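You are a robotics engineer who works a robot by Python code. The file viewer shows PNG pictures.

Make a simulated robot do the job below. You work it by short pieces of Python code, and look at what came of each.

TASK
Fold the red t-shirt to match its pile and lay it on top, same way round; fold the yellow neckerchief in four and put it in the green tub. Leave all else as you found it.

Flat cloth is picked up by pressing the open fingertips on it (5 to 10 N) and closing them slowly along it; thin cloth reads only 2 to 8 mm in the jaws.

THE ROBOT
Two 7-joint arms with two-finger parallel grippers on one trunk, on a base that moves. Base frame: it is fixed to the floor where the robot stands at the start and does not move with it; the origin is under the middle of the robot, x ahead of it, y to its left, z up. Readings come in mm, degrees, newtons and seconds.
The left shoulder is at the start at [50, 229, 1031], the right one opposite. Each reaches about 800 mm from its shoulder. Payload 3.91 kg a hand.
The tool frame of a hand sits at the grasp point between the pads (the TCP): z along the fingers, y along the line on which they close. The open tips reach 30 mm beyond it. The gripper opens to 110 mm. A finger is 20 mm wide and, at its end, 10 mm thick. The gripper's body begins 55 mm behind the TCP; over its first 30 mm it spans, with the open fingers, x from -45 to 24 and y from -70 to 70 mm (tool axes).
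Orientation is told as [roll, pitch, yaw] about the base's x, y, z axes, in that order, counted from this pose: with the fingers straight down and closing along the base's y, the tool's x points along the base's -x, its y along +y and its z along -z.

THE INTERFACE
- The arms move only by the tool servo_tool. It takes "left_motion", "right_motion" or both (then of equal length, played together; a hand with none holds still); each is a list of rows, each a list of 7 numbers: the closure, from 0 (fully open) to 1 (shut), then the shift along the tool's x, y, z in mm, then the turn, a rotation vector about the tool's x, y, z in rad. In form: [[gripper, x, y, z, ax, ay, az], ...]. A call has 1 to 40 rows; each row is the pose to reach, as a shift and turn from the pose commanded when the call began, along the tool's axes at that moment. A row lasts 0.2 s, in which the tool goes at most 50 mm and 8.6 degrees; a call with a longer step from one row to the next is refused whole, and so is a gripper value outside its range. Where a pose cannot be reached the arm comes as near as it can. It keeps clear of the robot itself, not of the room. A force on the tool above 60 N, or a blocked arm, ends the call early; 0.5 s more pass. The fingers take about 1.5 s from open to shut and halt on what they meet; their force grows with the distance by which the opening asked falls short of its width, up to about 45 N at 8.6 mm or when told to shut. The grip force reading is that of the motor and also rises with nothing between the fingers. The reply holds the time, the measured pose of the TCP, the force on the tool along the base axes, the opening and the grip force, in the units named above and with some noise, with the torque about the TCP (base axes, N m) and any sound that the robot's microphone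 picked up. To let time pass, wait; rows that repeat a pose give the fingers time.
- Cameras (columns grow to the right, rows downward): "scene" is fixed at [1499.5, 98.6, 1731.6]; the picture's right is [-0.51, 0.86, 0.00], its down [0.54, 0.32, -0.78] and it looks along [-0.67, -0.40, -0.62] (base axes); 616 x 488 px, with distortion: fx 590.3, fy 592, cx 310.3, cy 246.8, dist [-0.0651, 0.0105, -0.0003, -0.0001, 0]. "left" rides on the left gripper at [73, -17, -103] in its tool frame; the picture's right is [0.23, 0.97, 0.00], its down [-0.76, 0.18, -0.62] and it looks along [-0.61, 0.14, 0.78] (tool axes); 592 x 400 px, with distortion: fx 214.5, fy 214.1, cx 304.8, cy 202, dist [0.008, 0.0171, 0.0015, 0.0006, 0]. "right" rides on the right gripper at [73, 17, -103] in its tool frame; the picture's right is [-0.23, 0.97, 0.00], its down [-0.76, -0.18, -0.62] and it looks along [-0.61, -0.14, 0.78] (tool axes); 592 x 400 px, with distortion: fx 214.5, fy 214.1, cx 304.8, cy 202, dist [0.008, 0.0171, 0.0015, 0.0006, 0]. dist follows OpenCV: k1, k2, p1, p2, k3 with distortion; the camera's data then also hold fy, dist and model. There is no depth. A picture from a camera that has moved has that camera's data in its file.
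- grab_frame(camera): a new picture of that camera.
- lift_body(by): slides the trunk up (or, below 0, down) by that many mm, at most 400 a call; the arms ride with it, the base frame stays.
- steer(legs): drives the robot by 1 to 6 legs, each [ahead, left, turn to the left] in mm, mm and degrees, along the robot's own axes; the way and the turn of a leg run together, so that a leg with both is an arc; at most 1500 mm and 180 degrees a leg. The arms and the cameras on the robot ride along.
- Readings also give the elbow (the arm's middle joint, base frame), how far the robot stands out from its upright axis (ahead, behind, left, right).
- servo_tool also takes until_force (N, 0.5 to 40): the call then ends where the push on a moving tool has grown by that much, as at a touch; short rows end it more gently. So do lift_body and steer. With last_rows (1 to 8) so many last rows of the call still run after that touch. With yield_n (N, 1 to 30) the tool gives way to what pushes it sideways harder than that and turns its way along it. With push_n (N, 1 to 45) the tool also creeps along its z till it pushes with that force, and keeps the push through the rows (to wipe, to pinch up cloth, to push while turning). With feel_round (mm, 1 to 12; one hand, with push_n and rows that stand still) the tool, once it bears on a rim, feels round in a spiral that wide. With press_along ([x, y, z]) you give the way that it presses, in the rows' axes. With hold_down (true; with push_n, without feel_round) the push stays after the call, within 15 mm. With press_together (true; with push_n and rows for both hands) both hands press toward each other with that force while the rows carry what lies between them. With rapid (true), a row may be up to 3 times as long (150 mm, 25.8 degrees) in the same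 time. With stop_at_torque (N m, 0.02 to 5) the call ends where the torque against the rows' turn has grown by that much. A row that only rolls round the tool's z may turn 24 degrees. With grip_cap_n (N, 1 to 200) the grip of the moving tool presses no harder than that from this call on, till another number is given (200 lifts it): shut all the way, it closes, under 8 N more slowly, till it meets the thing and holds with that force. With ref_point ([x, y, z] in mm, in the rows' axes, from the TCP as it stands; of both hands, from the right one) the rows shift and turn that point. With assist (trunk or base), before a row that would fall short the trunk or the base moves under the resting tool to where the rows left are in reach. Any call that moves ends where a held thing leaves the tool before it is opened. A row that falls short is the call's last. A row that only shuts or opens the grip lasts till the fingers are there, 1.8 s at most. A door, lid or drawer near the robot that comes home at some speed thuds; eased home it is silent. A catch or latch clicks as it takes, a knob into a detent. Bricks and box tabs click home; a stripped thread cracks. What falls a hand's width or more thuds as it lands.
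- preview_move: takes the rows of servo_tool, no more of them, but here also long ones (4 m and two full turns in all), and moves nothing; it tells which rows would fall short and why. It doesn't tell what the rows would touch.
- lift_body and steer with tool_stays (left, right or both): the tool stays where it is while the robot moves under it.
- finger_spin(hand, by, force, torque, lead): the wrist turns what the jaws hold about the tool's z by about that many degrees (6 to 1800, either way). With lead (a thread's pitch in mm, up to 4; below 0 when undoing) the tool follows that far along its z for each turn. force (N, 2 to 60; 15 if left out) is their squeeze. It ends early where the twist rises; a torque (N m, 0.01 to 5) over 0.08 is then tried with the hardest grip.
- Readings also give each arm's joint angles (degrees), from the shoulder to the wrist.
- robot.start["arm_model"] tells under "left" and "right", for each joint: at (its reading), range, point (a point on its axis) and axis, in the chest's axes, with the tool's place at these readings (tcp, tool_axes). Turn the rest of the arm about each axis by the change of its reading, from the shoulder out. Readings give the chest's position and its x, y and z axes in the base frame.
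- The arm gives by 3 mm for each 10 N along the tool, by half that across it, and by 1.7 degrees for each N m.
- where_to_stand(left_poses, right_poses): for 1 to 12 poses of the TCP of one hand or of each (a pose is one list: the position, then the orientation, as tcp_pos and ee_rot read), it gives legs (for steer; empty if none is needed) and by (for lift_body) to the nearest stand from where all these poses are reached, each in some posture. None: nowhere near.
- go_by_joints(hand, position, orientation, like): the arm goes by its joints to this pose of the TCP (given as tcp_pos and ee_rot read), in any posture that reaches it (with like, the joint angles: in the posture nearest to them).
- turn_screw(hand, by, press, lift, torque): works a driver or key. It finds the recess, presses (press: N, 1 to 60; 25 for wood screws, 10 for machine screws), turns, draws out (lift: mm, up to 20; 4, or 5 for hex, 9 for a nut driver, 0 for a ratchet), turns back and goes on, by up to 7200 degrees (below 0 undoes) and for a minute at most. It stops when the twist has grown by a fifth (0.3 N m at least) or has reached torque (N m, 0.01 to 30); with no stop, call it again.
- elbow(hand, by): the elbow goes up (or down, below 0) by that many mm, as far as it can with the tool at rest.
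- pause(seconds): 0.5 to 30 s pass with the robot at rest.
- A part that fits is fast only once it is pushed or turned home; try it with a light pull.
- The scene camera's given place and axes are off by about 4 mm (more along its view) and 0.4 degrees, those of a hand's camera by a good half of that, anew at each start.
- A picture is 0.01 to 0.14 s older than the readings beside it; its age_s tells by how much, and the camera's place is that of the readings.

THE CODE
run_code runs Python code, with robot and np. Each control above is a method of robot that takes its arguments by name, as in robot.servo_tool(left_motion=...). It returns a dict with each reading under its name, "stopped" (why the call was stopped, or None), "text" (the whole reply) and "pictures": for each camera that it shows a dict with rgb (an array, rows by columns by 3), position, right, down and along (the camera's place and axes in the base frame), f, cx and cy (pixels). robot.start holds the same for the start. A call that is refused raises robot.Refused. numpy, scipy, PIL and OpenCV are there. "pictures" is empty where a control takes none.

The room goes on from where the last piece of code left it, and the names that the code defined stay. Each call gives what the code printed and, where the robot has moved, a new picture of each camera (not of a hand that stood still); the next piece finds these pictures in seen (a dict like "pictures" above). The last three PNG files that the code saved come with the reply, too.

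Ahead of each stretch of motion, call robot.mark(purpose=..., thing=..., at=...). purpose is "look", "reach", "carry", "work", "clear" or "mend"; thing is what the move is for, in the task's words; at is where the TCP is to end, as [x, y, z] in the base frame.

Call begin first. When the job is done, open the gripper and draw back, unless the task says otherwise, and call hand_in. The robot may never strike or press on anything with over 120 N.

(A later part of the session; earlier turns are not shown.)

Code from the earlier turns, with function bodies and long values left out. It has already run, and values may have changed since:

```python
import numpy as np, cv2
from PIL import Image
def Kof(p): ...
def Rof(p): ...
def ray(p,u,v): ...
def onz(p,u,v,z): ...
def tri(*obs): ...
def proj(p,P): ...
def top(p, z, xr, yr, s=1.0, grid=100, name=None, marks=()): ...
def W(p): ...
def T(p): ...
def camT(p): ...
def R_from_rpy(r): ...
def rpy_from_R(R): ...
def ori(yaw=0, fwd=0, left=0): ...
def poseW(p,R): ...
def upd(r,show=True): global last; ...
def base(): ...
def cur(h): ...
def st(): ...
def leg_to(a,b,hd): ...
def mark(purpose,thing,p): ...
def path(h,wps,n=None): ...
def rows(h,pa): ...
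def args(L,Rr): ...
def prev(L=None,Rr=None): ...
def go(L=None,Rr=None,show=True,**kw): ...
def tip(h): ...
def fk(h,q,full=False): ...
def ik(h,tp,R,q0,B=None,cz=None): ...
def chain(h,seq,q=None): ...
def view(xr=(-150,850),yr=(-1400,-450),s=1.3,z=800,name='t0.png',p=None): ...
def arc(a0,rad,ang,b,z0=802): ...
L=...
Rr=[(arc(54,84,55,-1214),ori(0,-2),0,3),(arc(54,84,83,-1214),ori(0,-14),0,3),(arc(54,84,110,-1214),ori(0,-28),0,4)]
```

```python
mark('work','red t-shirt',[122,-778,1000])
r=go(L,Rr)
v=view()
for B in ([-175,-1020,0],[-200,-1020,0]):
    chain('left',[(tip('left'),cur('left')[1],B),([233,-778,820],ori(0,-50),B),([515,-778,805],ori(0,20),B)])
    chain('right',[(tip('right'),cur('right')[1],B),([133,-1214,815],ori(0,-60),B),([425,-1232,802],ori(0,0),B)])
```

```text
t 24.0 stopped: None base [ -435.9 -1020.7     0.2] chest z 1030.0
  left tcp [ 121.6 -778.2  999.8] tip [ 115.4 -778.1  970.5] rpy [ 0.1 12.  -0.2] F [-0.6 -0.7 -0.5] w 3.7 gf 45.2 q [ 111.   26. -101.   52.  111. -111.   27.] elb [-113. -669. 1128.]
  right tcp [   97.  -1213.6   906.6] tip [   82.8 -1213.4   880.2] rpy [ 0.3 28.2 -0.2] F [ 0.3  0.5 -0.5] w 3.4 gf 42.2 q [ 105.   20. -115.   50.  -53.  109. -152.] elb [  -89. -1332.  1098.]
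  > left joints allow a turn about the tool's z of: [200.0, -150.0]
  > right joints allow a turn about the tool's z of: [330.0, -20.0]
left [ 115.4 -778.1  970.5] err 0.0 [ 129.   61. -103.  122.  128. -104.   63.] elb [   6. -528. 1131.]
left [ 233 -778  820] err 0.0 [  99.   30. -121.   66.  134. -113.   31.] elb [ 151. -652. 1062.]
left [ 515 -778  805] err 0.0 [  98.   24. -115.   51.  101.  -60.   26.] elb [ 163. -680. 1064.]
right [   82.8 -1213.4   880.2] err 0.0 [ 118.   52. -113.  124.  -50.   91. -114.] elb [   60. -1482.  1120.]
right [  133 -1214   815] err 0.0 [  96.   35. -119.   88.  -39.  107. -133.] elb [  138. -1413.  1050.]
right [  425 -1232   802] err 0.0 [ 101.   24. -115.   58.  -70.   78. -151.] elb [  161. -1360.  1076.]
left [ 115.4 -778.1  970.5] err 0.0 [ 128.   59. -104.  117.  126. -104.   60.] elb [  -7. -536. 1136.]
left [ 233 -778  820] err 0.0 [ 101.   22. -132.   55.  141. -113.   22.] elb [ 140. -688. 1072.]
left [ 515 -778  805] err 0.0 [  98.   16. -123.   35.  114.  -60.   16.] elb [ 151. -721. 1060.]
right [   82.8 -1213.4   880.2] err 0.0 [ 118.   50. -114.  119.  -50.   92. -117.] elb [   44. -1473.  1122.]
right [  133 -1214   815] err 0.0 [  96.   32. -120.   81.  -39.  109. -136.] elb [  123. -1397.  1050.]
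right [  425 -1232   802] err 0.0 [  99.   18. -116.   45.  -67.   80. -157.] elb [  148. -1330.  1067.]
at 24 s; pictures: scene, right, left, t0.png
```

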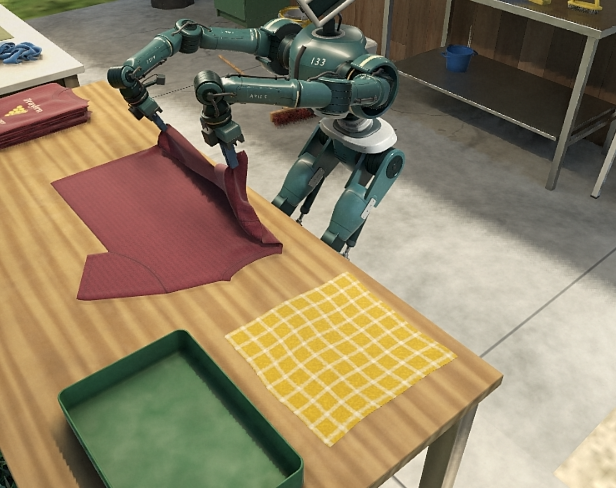

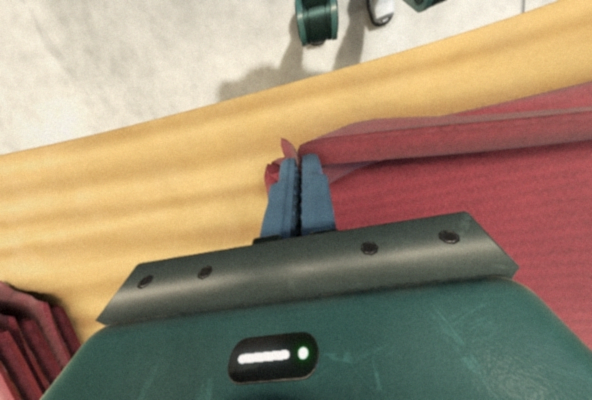

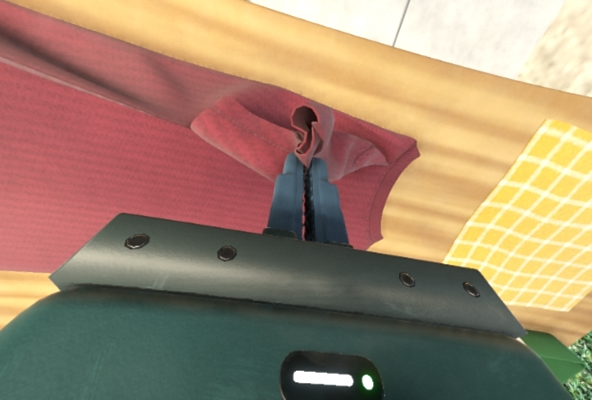

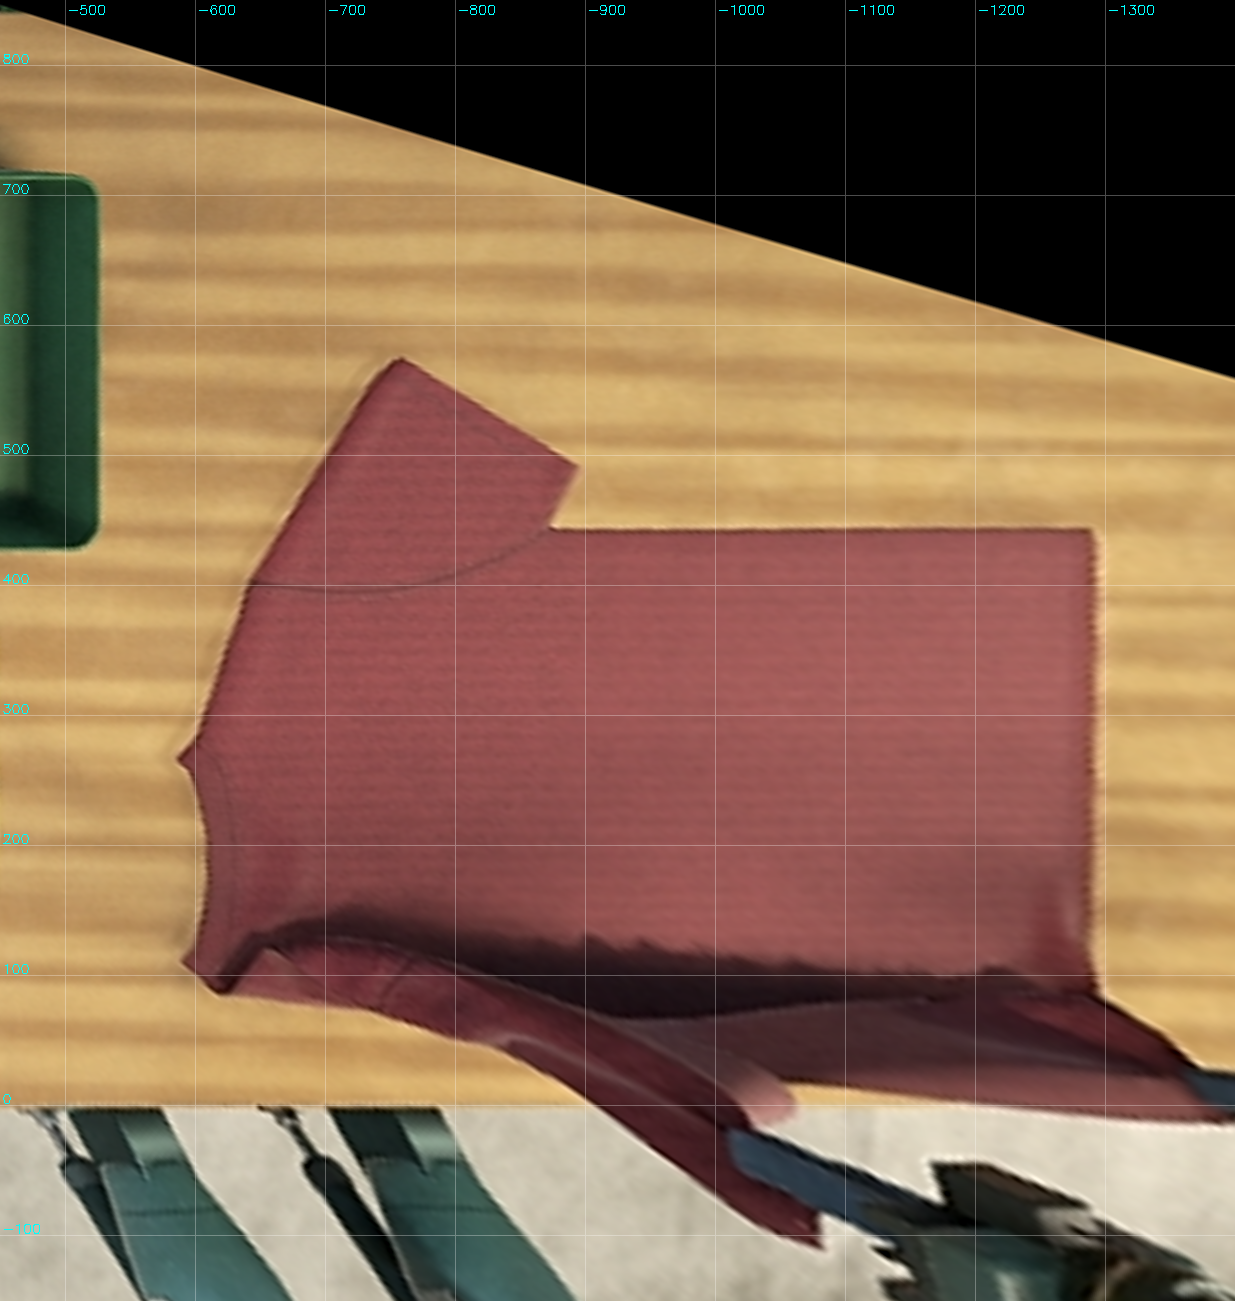

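```python
A3={k:camT(v) for k,v in seen.items()}
top(A3['left'],802,(-100,400),(-1200,-450),1.6,name='l.png');top(A3['right'],802,(-100,400),(-1700,-850),1.6,name='r.png')
Image.fromarray(seen['scene']['rgb'][90:310,110:330]).resize((1320,1320),Image.BICUBIC).save('s.png')
```

```text
at 24 s; pictures: l.png, r.png, s.png
```

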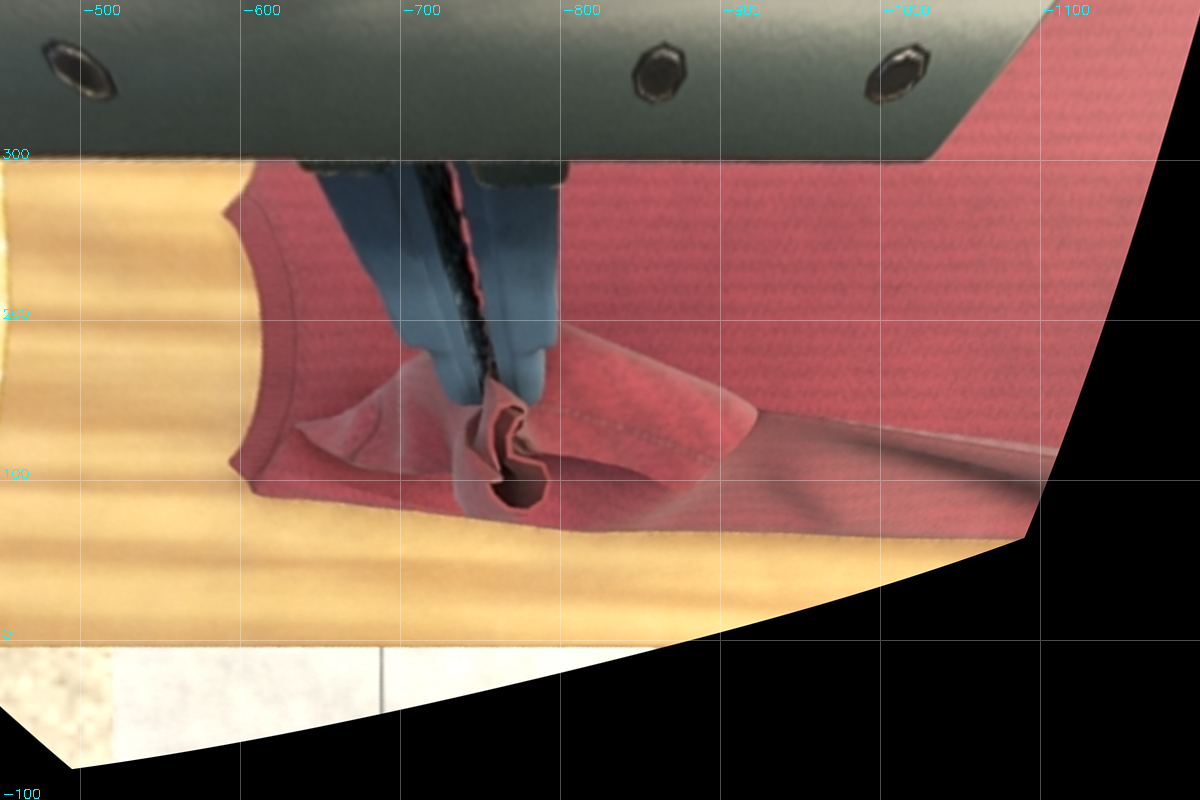

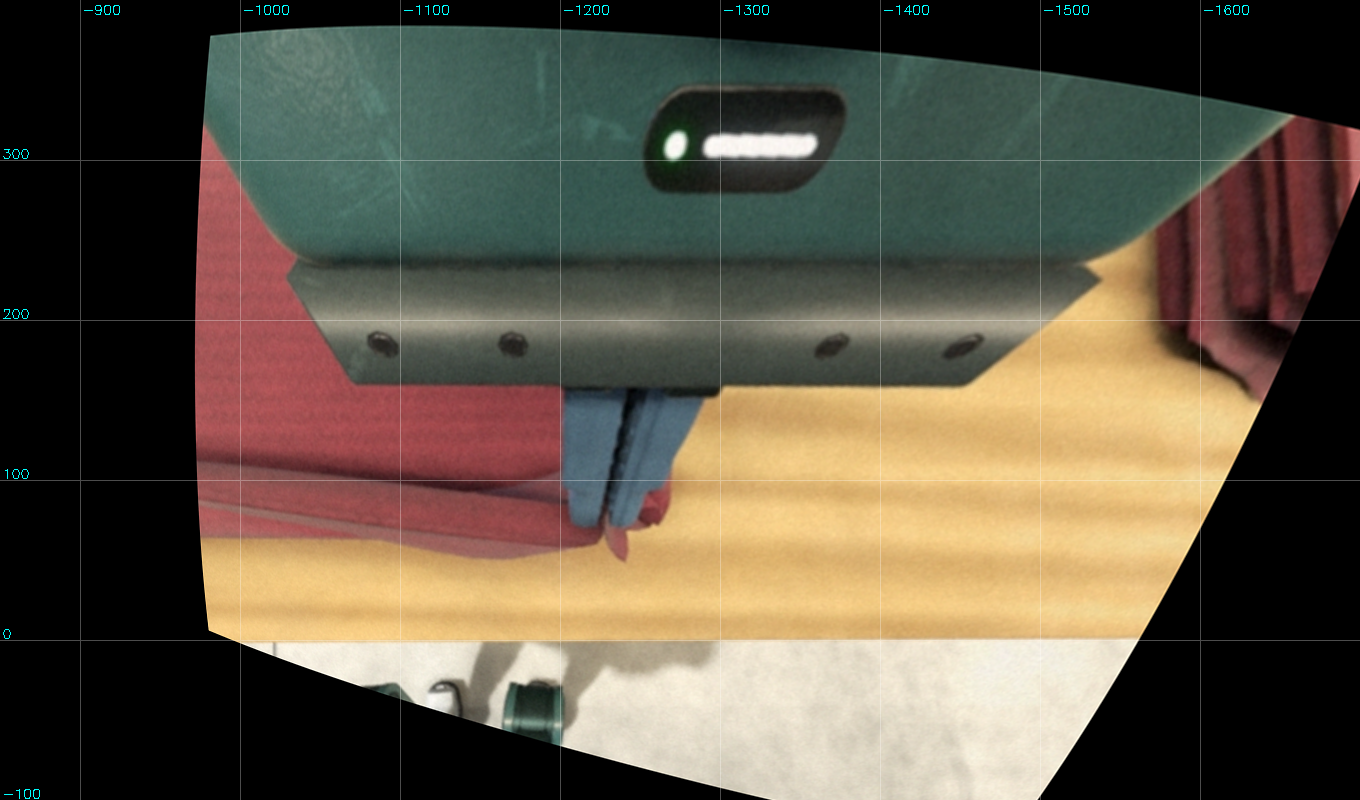

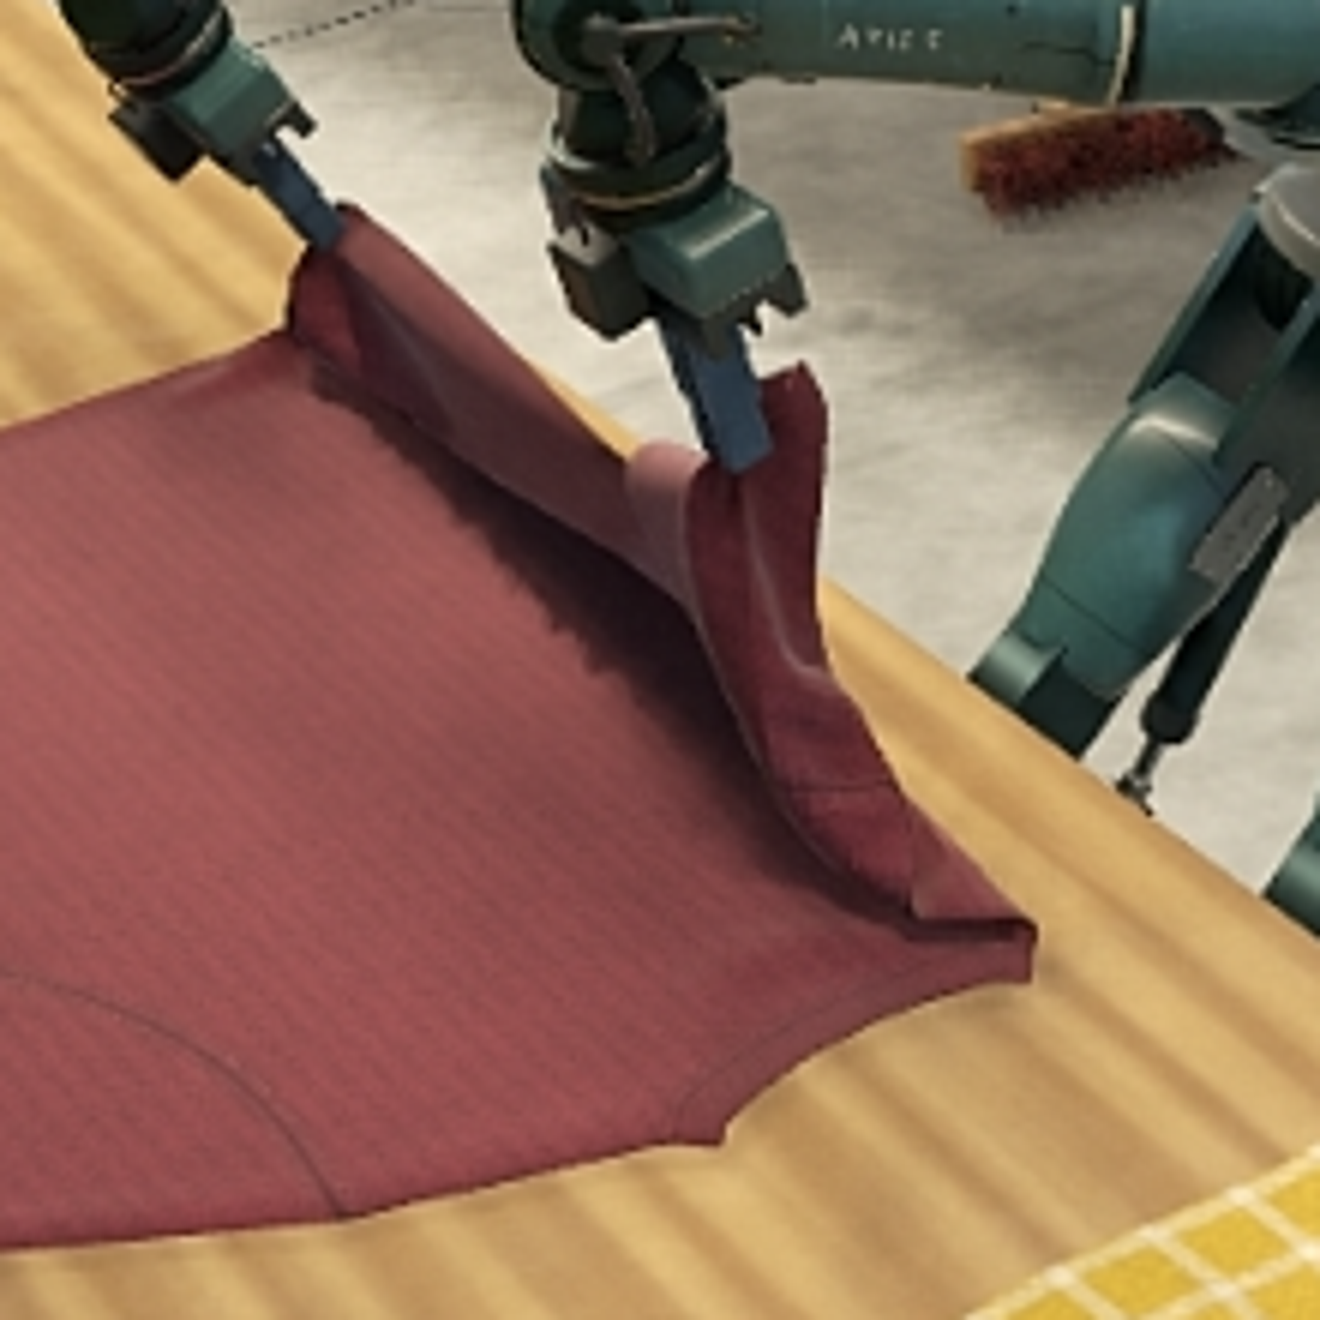

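```python
mark('work','red t-shirt',[25,-765,970])
r=go([([20,-765,945],ori(0,-10),0,5)],[([55,-1214,868],ori(0,-28),0,5)])
v=view()
A3={k:camT(v) for k,v in r['pictures'].items()}
print(A3.keys())
```

```text
t 26.3 stopped: None base [ -435.9 -1020.7     0.2] chest z 1030.0
  left tcp [  25.4 -765.5  974.5] tip [  20.2 -765.5  945. ] rpy [-0.  10.  -0.1] F [-0.1 -1.  -0.3] w 3.7 gf 45.4 q [ 114.   46. -100.   90.  113. -104.   44.] elb [-172. -577. 1119.]
  right tcp [   69.6 -1214.4   894. ] tip [   55.4 -1214.4   867.5] rpy [ 0.2 28.1  0.2] F [ 0.1  0.7 -0.6] w 3.4 gf 42.8 q [ 106.   26. -115.   63.  -53.  105. -146.] elb [ -100. -1362.  1101.]
  > left joints allow a turn about the tool's z of: [220.0, -130.0]
  > right joints allow a turn about the tool's z of: [330.0, -30.0]
dict_keys([])
at 27 s; pictures: scene, right, left, t0.png
```

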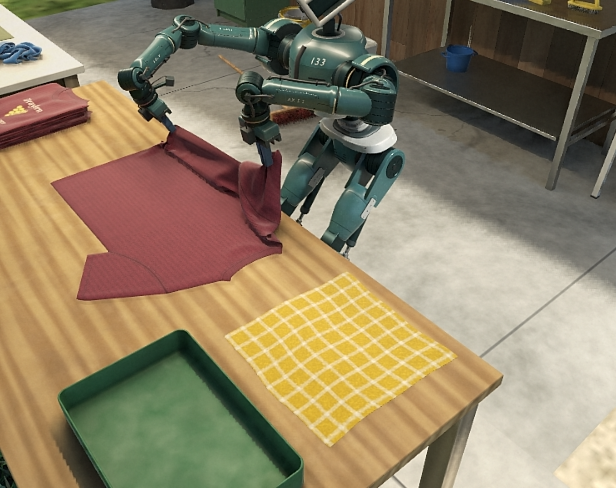

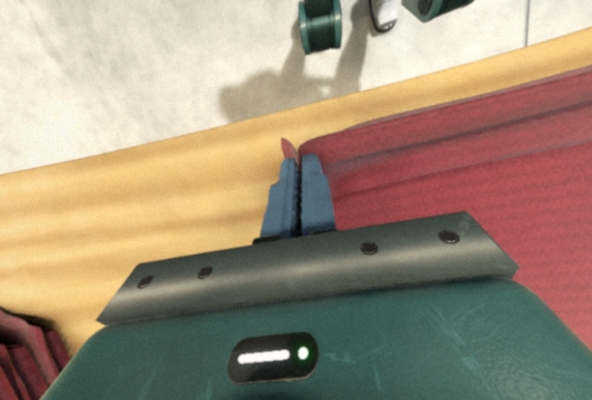

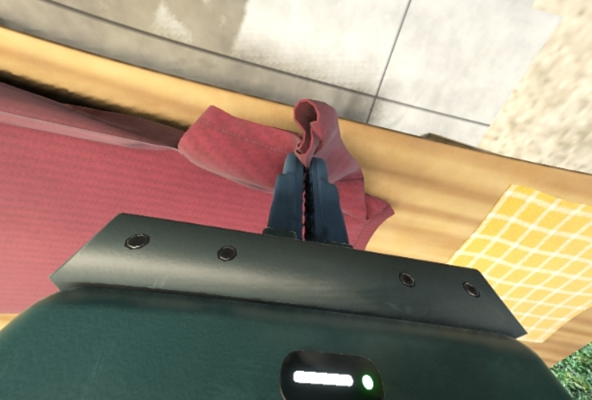

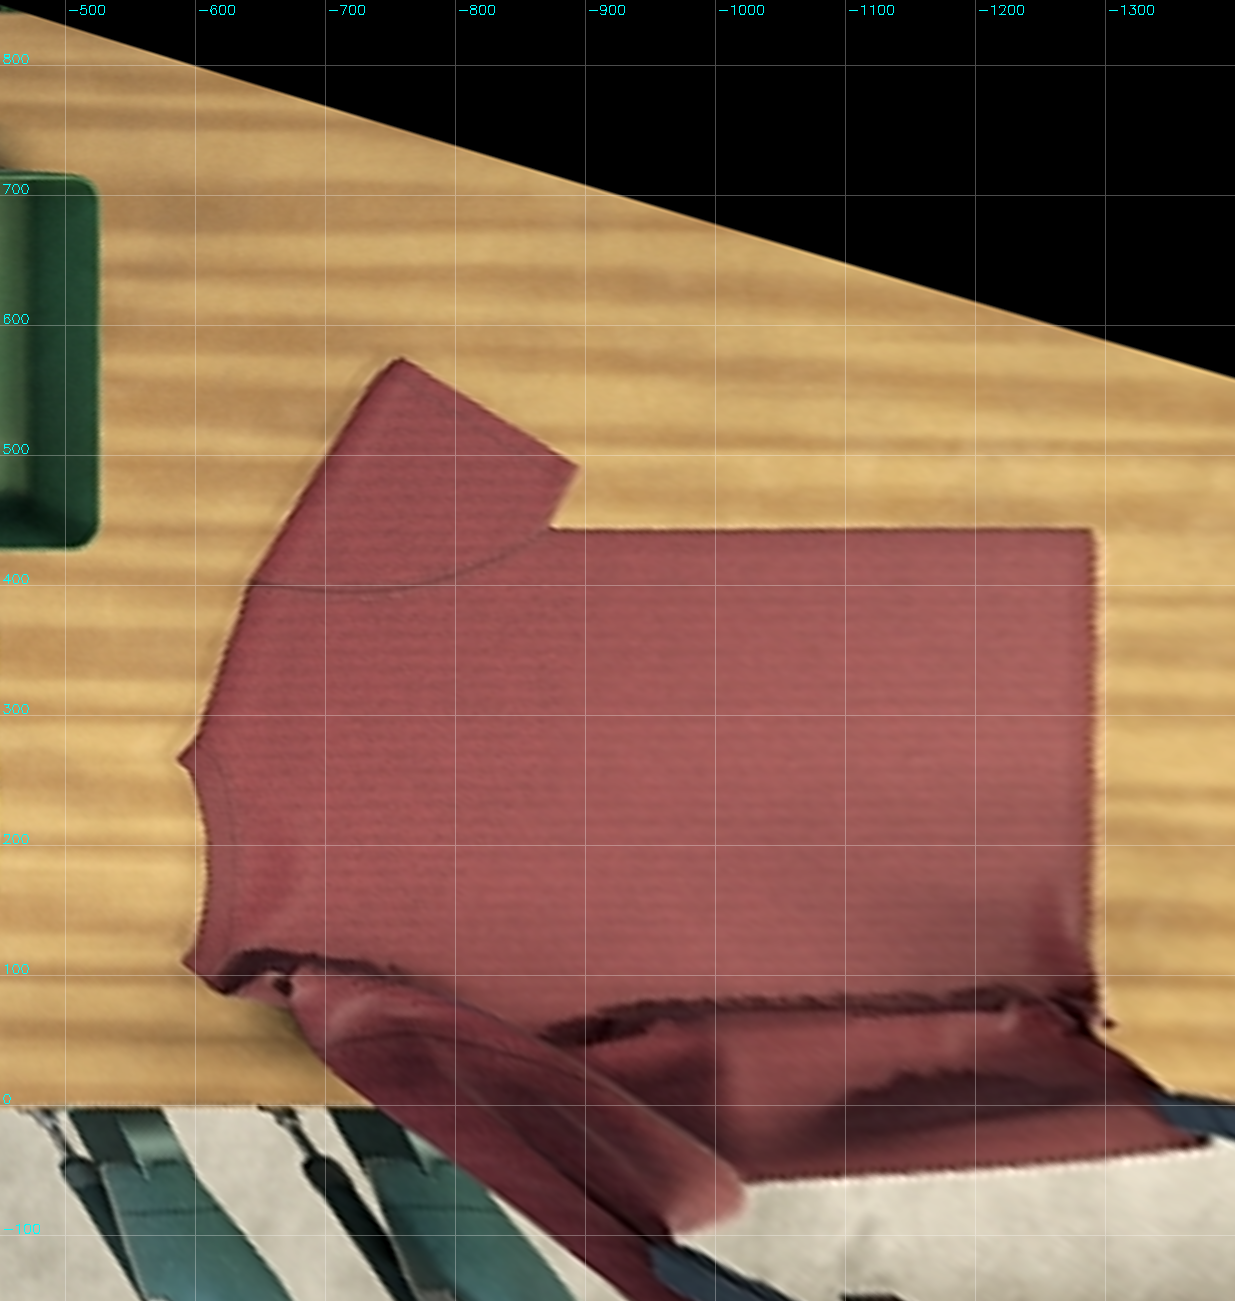

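```python
mark('mend','red t-shirt',[-112,-772,895])
r=go([([-60,-768,920],ori(0,-3),0,3),([-112,-772,866],ori(0,5),0,3)],[([12,-1213,860],ori(0,-18),0,3),([-20,-1213,840],ori(0,-8),0,3)])
v=view()
```

```text
t 28.6 stopped: None base [ -435.9 -1020.7     0.2] chest z 1031.0
  left tcp [-114.7 -772.3  896. ] tip [-112.1 -772.4  866.1] rpy [-0.3 -4.9  0. ] F [ 0.5 -0.6 -0.1] w 3.7 gf 45.2 q [ 113.   70. -102.  138.   98.  -89.   67.] elb [-267. -503. 1076.]
  right tcp [  -15.8 -1213.    869.9] tip [  -19.8 -1213.1   840.2] rpy [-0.1  7.7  0.3] F [ 0.5  0.6 -0.1] w 3.4 gf 42.3 q [ 116.   44. -118.  108.  -68.   80. -124.] elb [ -165. -1448.  1127.]
  > left joints allow a turn about the tool's z of: [240.0, -100.0]
  > right joints allow a turn about the tool's z of: [300.0, -50.0]
at 29 s; pictures: scene, right, left, t0.png
```

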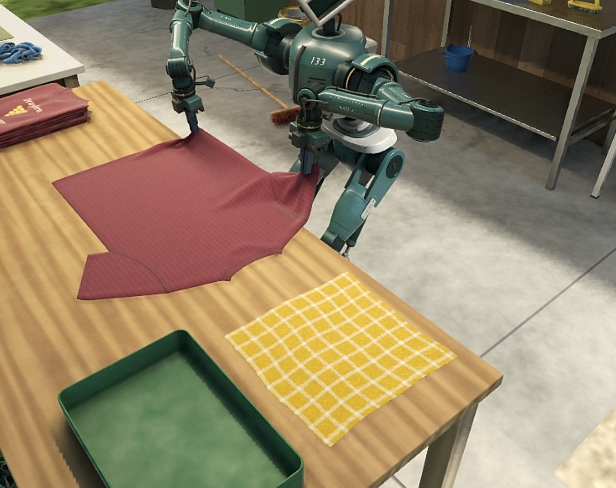

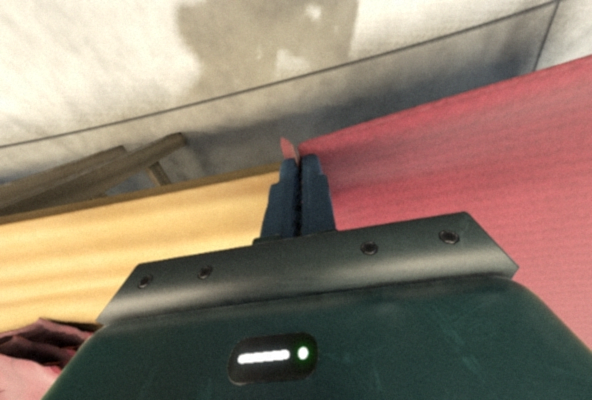

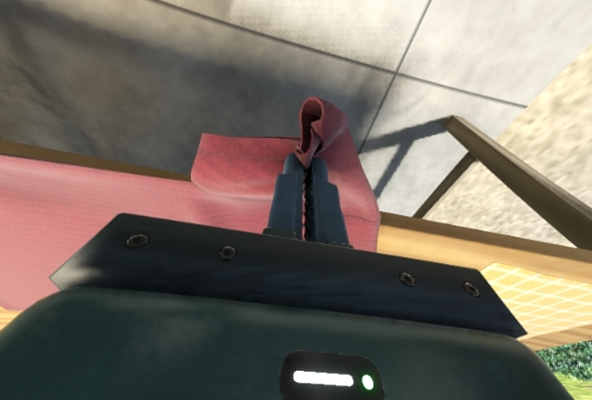

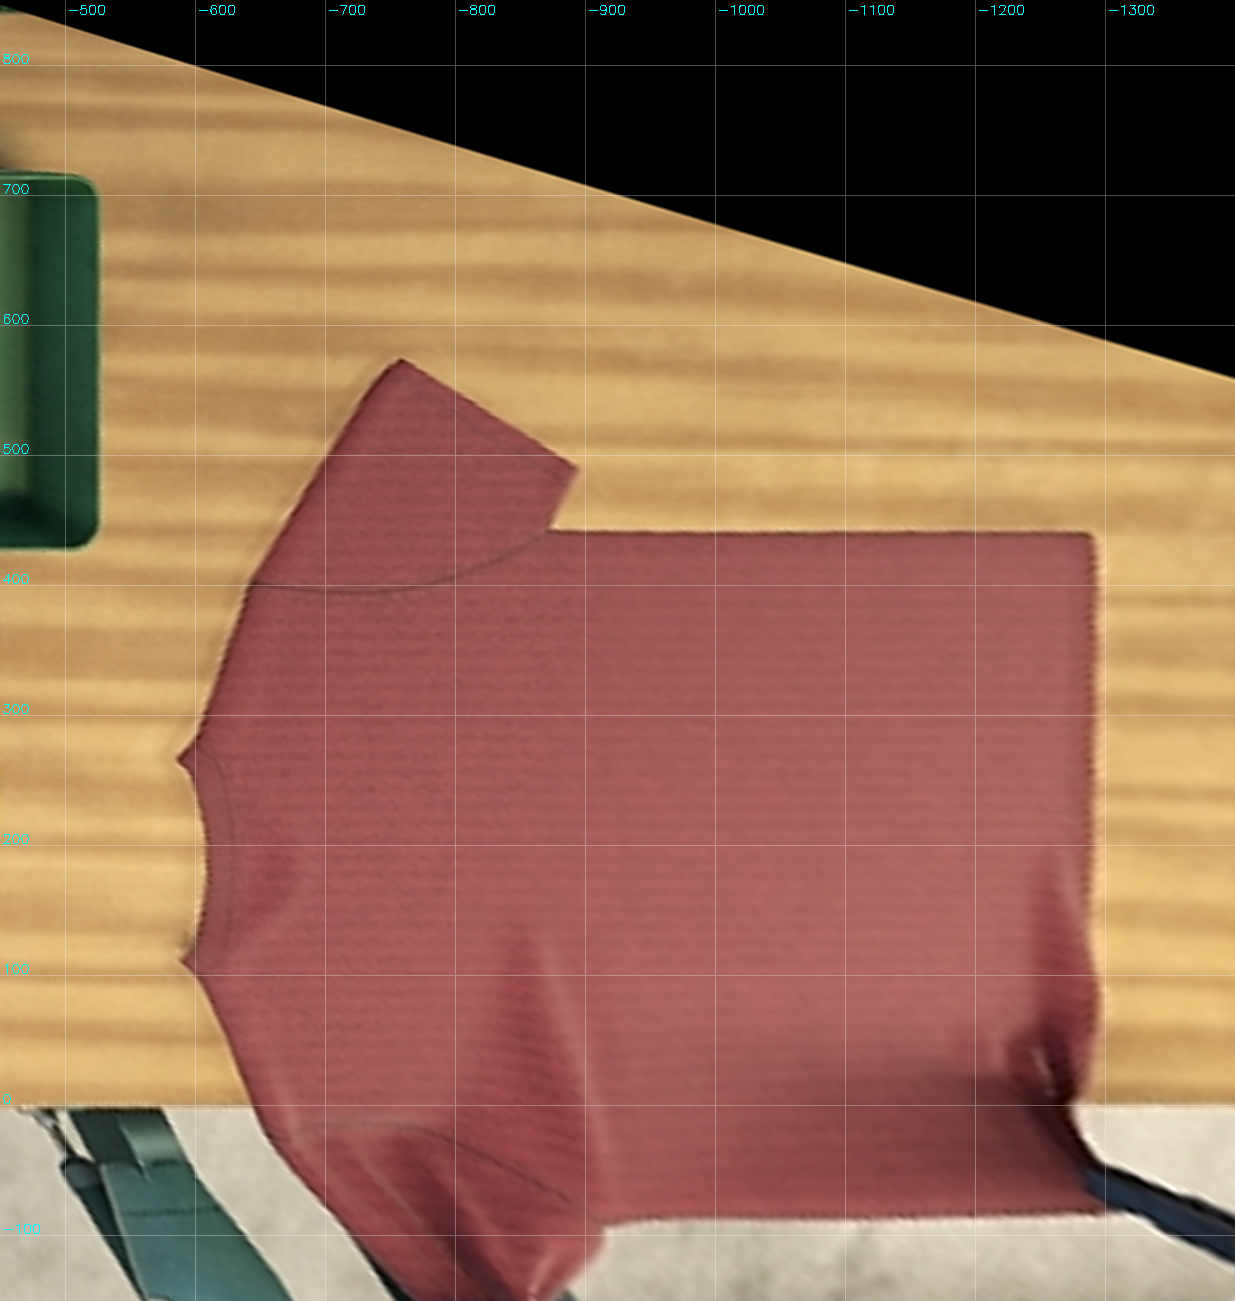

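```python
mark('work','red t-shirt',[135,-762,930])
L=[([-45,-766,900],ori(0,-6),0,3),([40,-762,915],ori(0,-18),0,3),([120,-762,900],ori(0,-26),0,4)]
Rr=[([15,-1214,850],ori(0,-18),0,3),([50,-1215,855],ori(0,-28),0,3),([85,-1215,850],ori(0,-36),0,4)]
prev(L,Rr)
r=go(L,Rr)
v=view()
```

```text
left_motion 10 max step 32.6 4.0
right_motion 10 max step 13.8 3.4
every row is in reach
t 31.3 stopped: None base [ -435.9 -1020.7     0.2] chest z 1030.0
  left tcp [ 133.2 -761.7  927.6] tip [ 120.1 -761.6  900.6] rpy [ 0.2 25.9  0. ] F [-1.1 -1.6 -0.6] w 3.7 gf 44.2 q [ 103.   13. -123.   26.  126. -115.   10.] elb [ -83. -734. 1090.]
  right tcp [  102.1 -1215.7   874.1] tip [   84.5 -1215.8   849.8] rpy [-0.3 35.9 -0.3] F [ 0.1  1.  -0.2] w 3.4 gf 42.0 q [  99.   12. -122.   34.  -48.  115. -160.] elb [  -75. -1291.  1066.]
  > left joints allow a turn about the tool's z of: [180.0, -160.0]
  > right joints allow a turn about the tool's z of: [330.0, -10.0]
at 32 s; pictures: scene, right, left, t0.png
```

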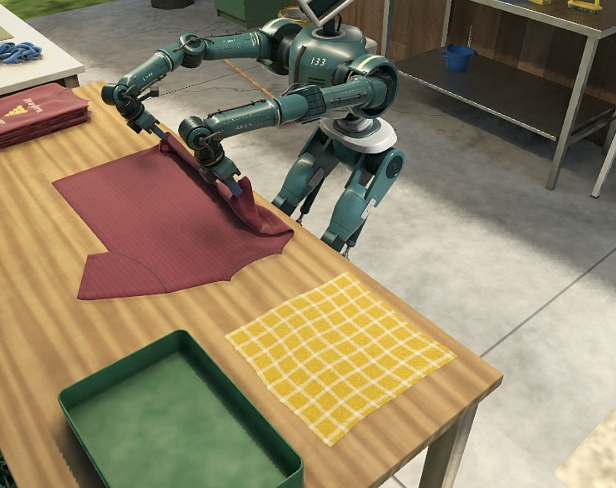

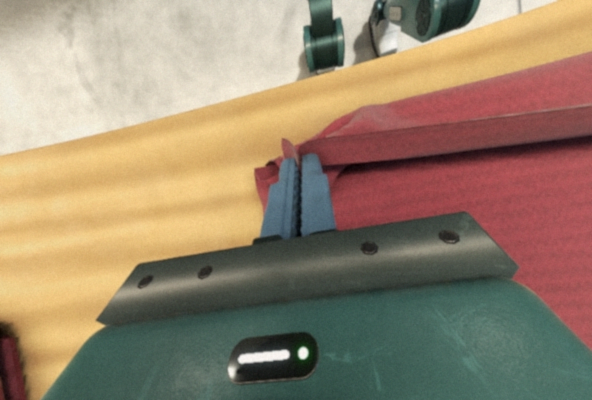

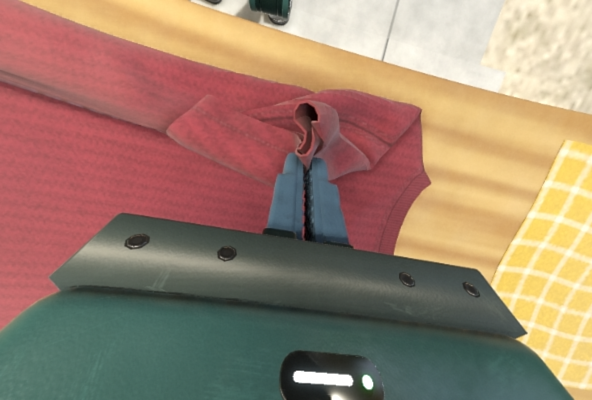

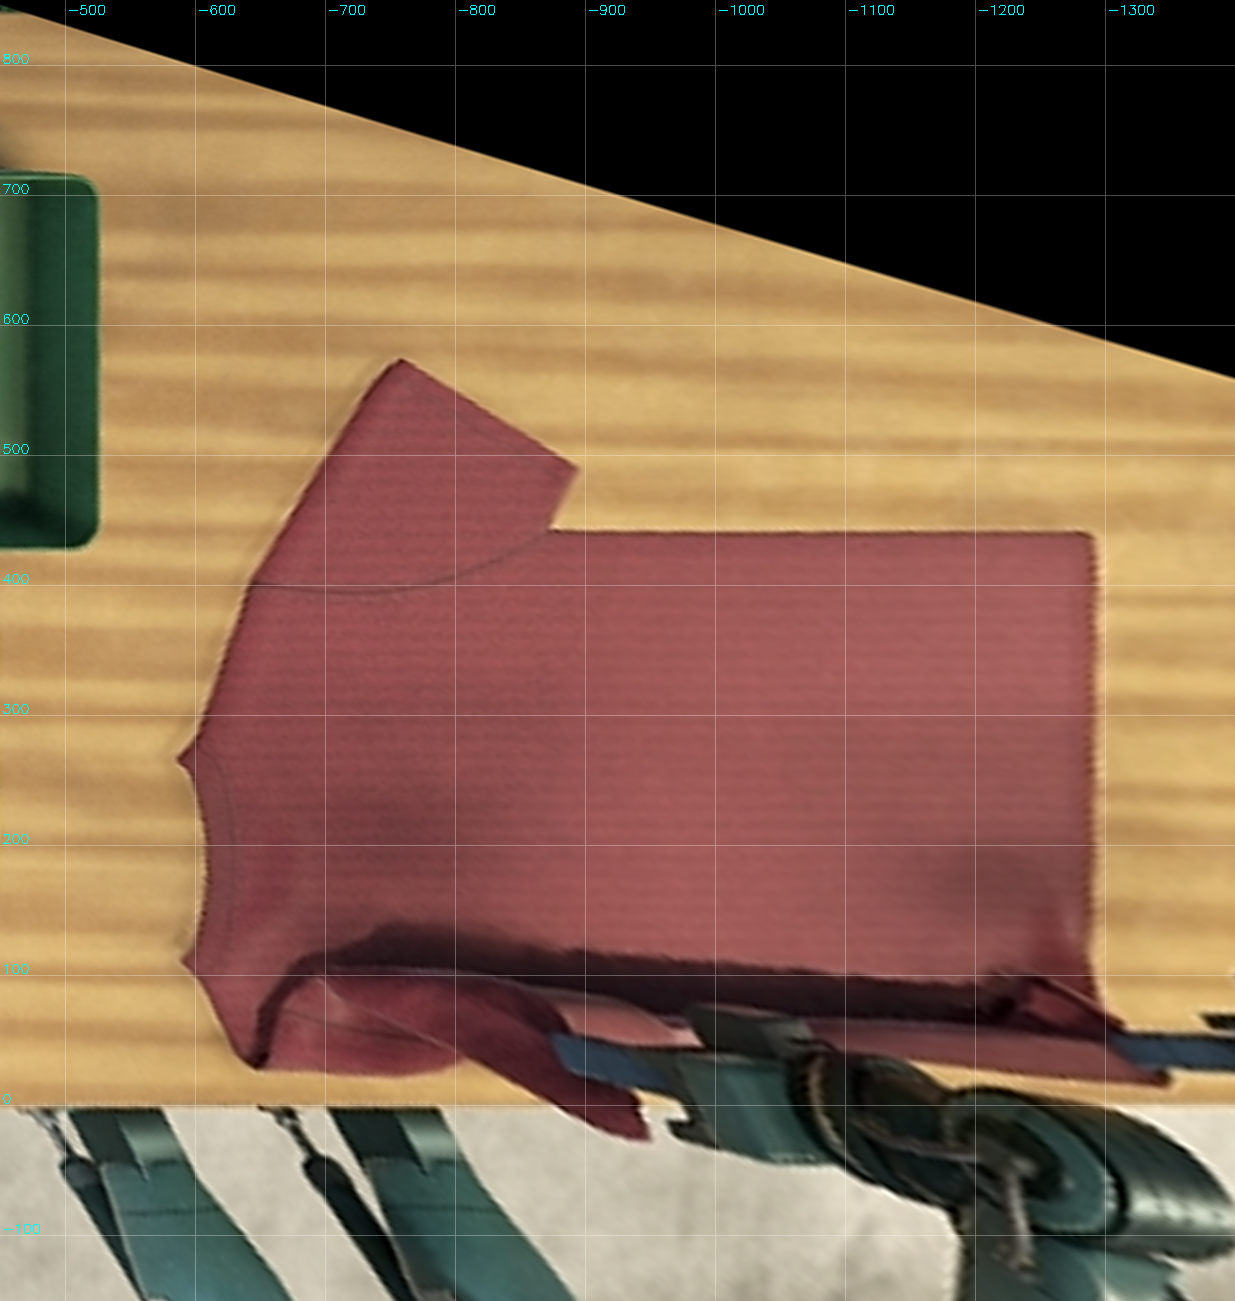

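```python
mark('work','red t-shirt',[225,-762,860])
r=upd(robot.steer(legs=[leg_to(-182,-1005,0.2)],tool_stays='both'))
L=[([170,-762,872],ori(0,-40),0,4),([200,-762,845],ori(0,-50),0,3)]
Rr=[([105,-1215,842],ori(0,-52),0,4),([118,-1215,830],ori(0,-62),0,3)]
prev(L,Rr)
```

```text
t 38.0 stopped: None base [ -174.4 -1000.3     0.4] chest z 1029.5
  left tcp [ 133.5 -760.4  927.5] tip [ 120.4 -760.3  900.5] rpy [ 0.4 25.9  0.4] F [-0.7 -1.2 -0.5] w 3.7 gf 45.0 q [ 128.   54. -122.  117.  130.  -96.   55.] elb [  32. -529. 1141.]
  right tcp [  104.3 -1214.4   873.5] tip [   86.6 -1214.5   849.3] rpy [-0.3 36.2 -0.3] F [ 0.3  0.5 -0.3] w 3.4 gf 41.8 q [ 119.   51. -125.  120.  -48.   90. -123.] elb [   66. -1458.  1119.]
left_motion 7 max step 16.7 3.5
right_motion 7 max step 8.1 4.0
every row is in reach
at 38 s; pictures: scene
```

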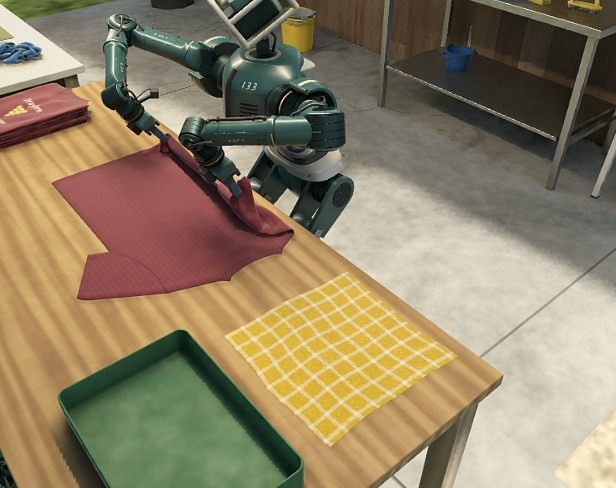

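```python
r=go(L,Rr)
def hv(h,xr,yr,s=1.8,z=805):
    p=camT(robot.grab_frame(camera=h)['pictures'][h]);top(p,z,xr,yr,s,grid=50,name=h[0]+'.png');return p
v=view(xr=(-100,620),z=805)
hl=hv('left',(-50,350),(-1100,-520));hr=hv('right',(-50,350),(-1400,-900))
```

```text
t 40.3 stopped: None base [ -174.4 -1000.3     0.4] chest z 1028.8
  left tcp [ 223.  -762.5  863.5] tip [ 200.  -762.5  844.2] rpy [-0.1 50.  -0.2] F [-1.8 -2.  -0.2] w 3.7 gf 44.9 q [ 106.   34. -125.   78.  138. -109.   35.] elb [ 131. -611. 1092.]
  right tcp [  143.6 -1214.7   843.9] tip [  117.2 -1214.7   829.7] rpy [-0.  61.7 -0.2] F [ 0.3  1.  -0.3] w 3.4 gf 41.7 q [ 103.   38. -127.   94.  -36.  105. -136.] elb [  127. -1407.  1075.]
  > left joints allow a turn about the tool's z of: [210.0, -140.0]
  > right joints allow a turn about the tool's z of: [320.0, -40.0]
at 41 s; pictures: scene, right, left, t0.png, l.png, r.png
```

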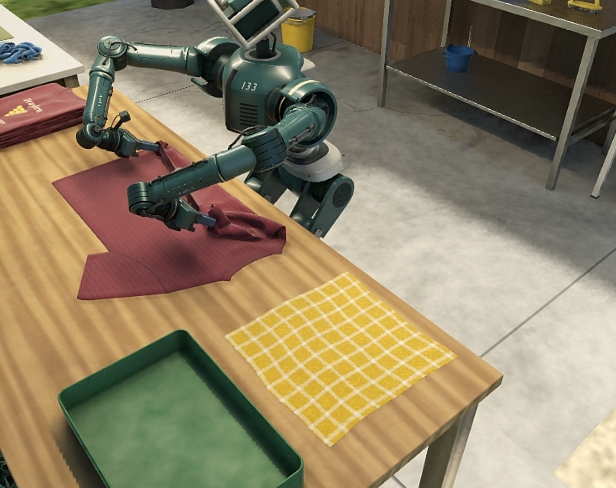

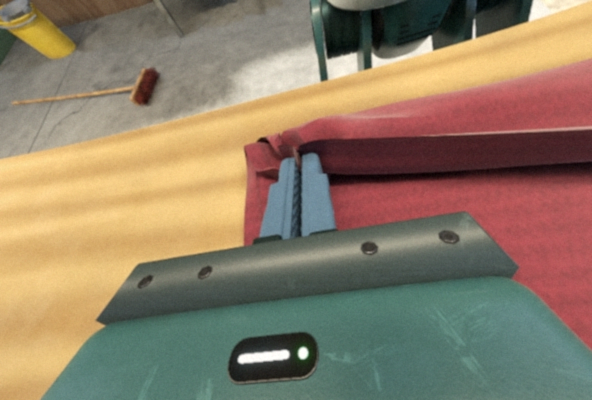

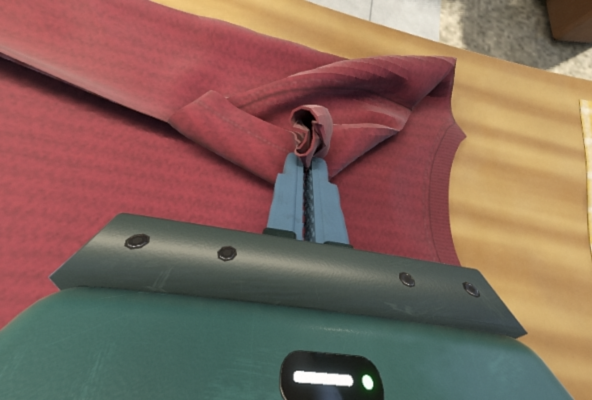

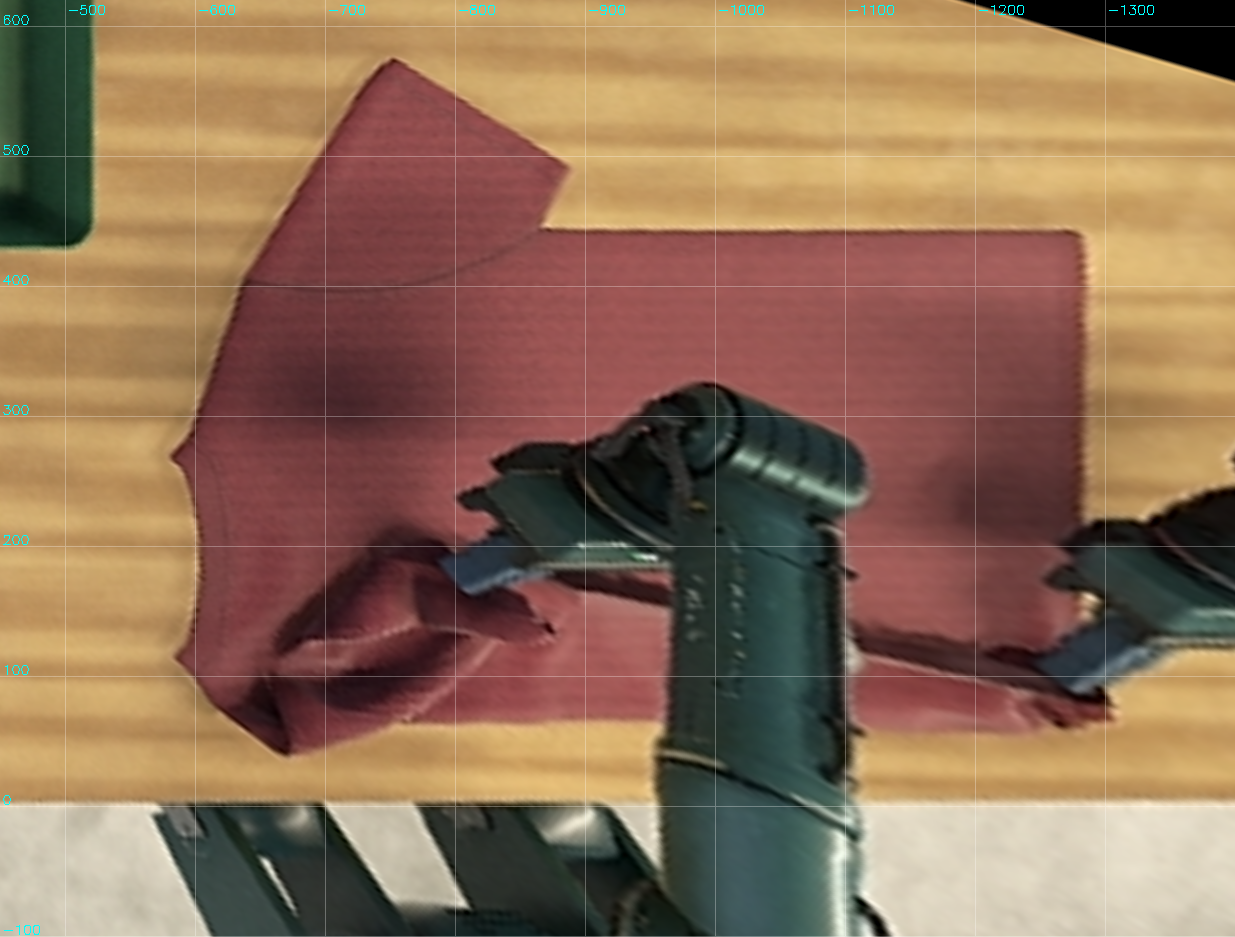

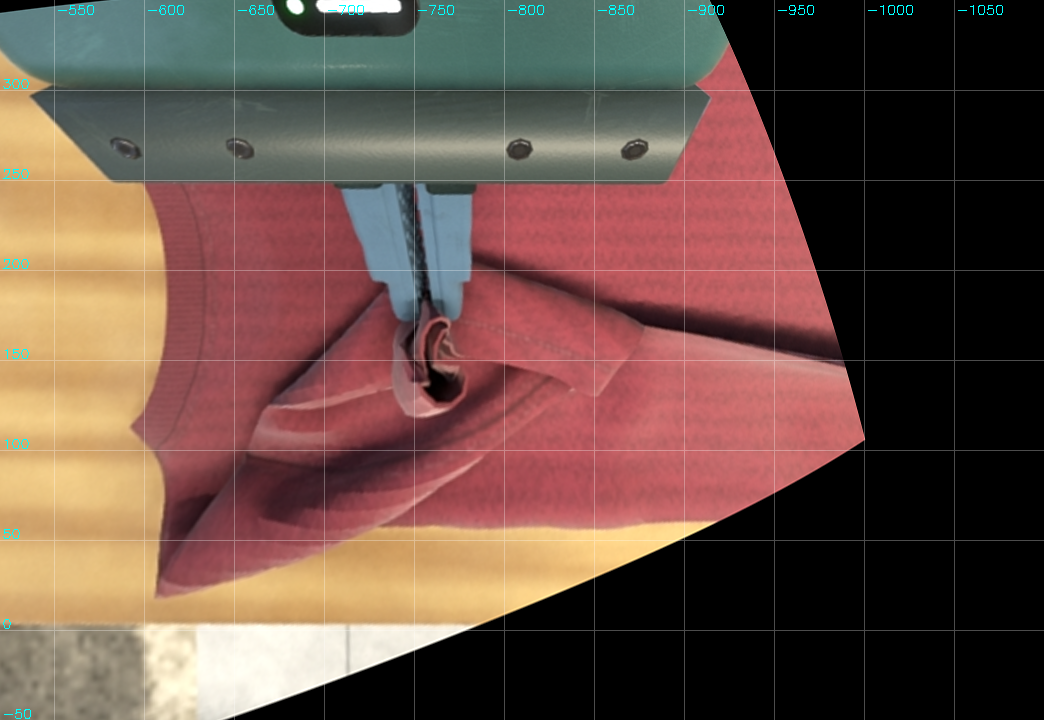

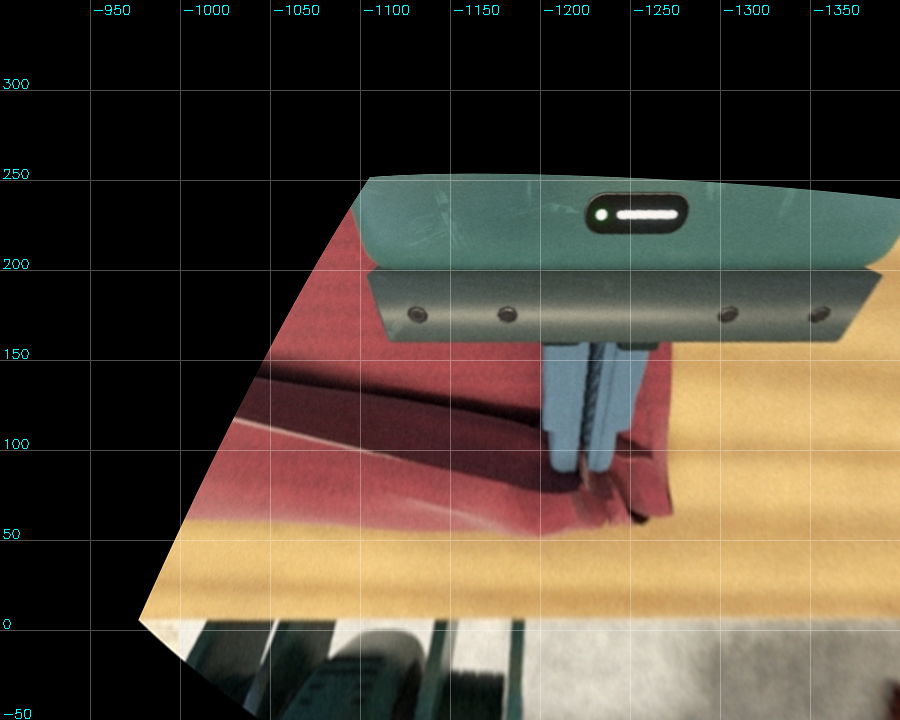

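```python
L=[([220,-770,826],ori(0,-55),0,3)]
Rr=[([131,-1216,820],ori(0,-66),0,3)]
prev(L,Rr)
r=go(L,Rr,show=False)
mark('clear','red t-shirt',[250,-765,850])
L=[([222,-758,826],ori(0,-55),60,5)]
Rr=[([132,-1234,820],ori(0,-66),60,5)]
r=go(L,Rr)
v=view(xr=(-100,620),z=805)
hl=hv('left',(-50,350),(-1100,-520));hr=hv('right',(-50,350),(-1400,-900))
```

```text
left_motion 3 max step 10.2 1.7
right_motion 3 max step 6.3 1.4
every row is in reach
t 43.5 stopped: None base [ -174.4 -1000.3     0.4] chest z 1028.8
  left tcp [ 247.4 -757.6  843.2] tip [ 222.8 -757.7  826. ] rpy [-0.2 55.1 -0.1] F [-1.8 -1.4 -0.3] w 59.5 gf 0.0 q [  99.   28. -125.   65.  138. -116.   30.] elb [ 151. -637. 1063.]
  right tcp [  160.3 -1234.6   831.9] tip [  132.9 -1234.7   819.7] rpy [-0.6 66.  -0.5] F [-0.1 -0.3 -0.7] w 59.8 gf 0.1 q [  99.   37. -127.   86.  -36.  111. -140.] elb [  133. -1401.  1058.]
  > left joints allow a turn about the tool's z of: [200.0, -150.0]
  > right joints allow a turn about the tool's z of: [320.0, -30.0]
at 44 s; pictures: scene, right, left, t0.png, l.png, r.png
```

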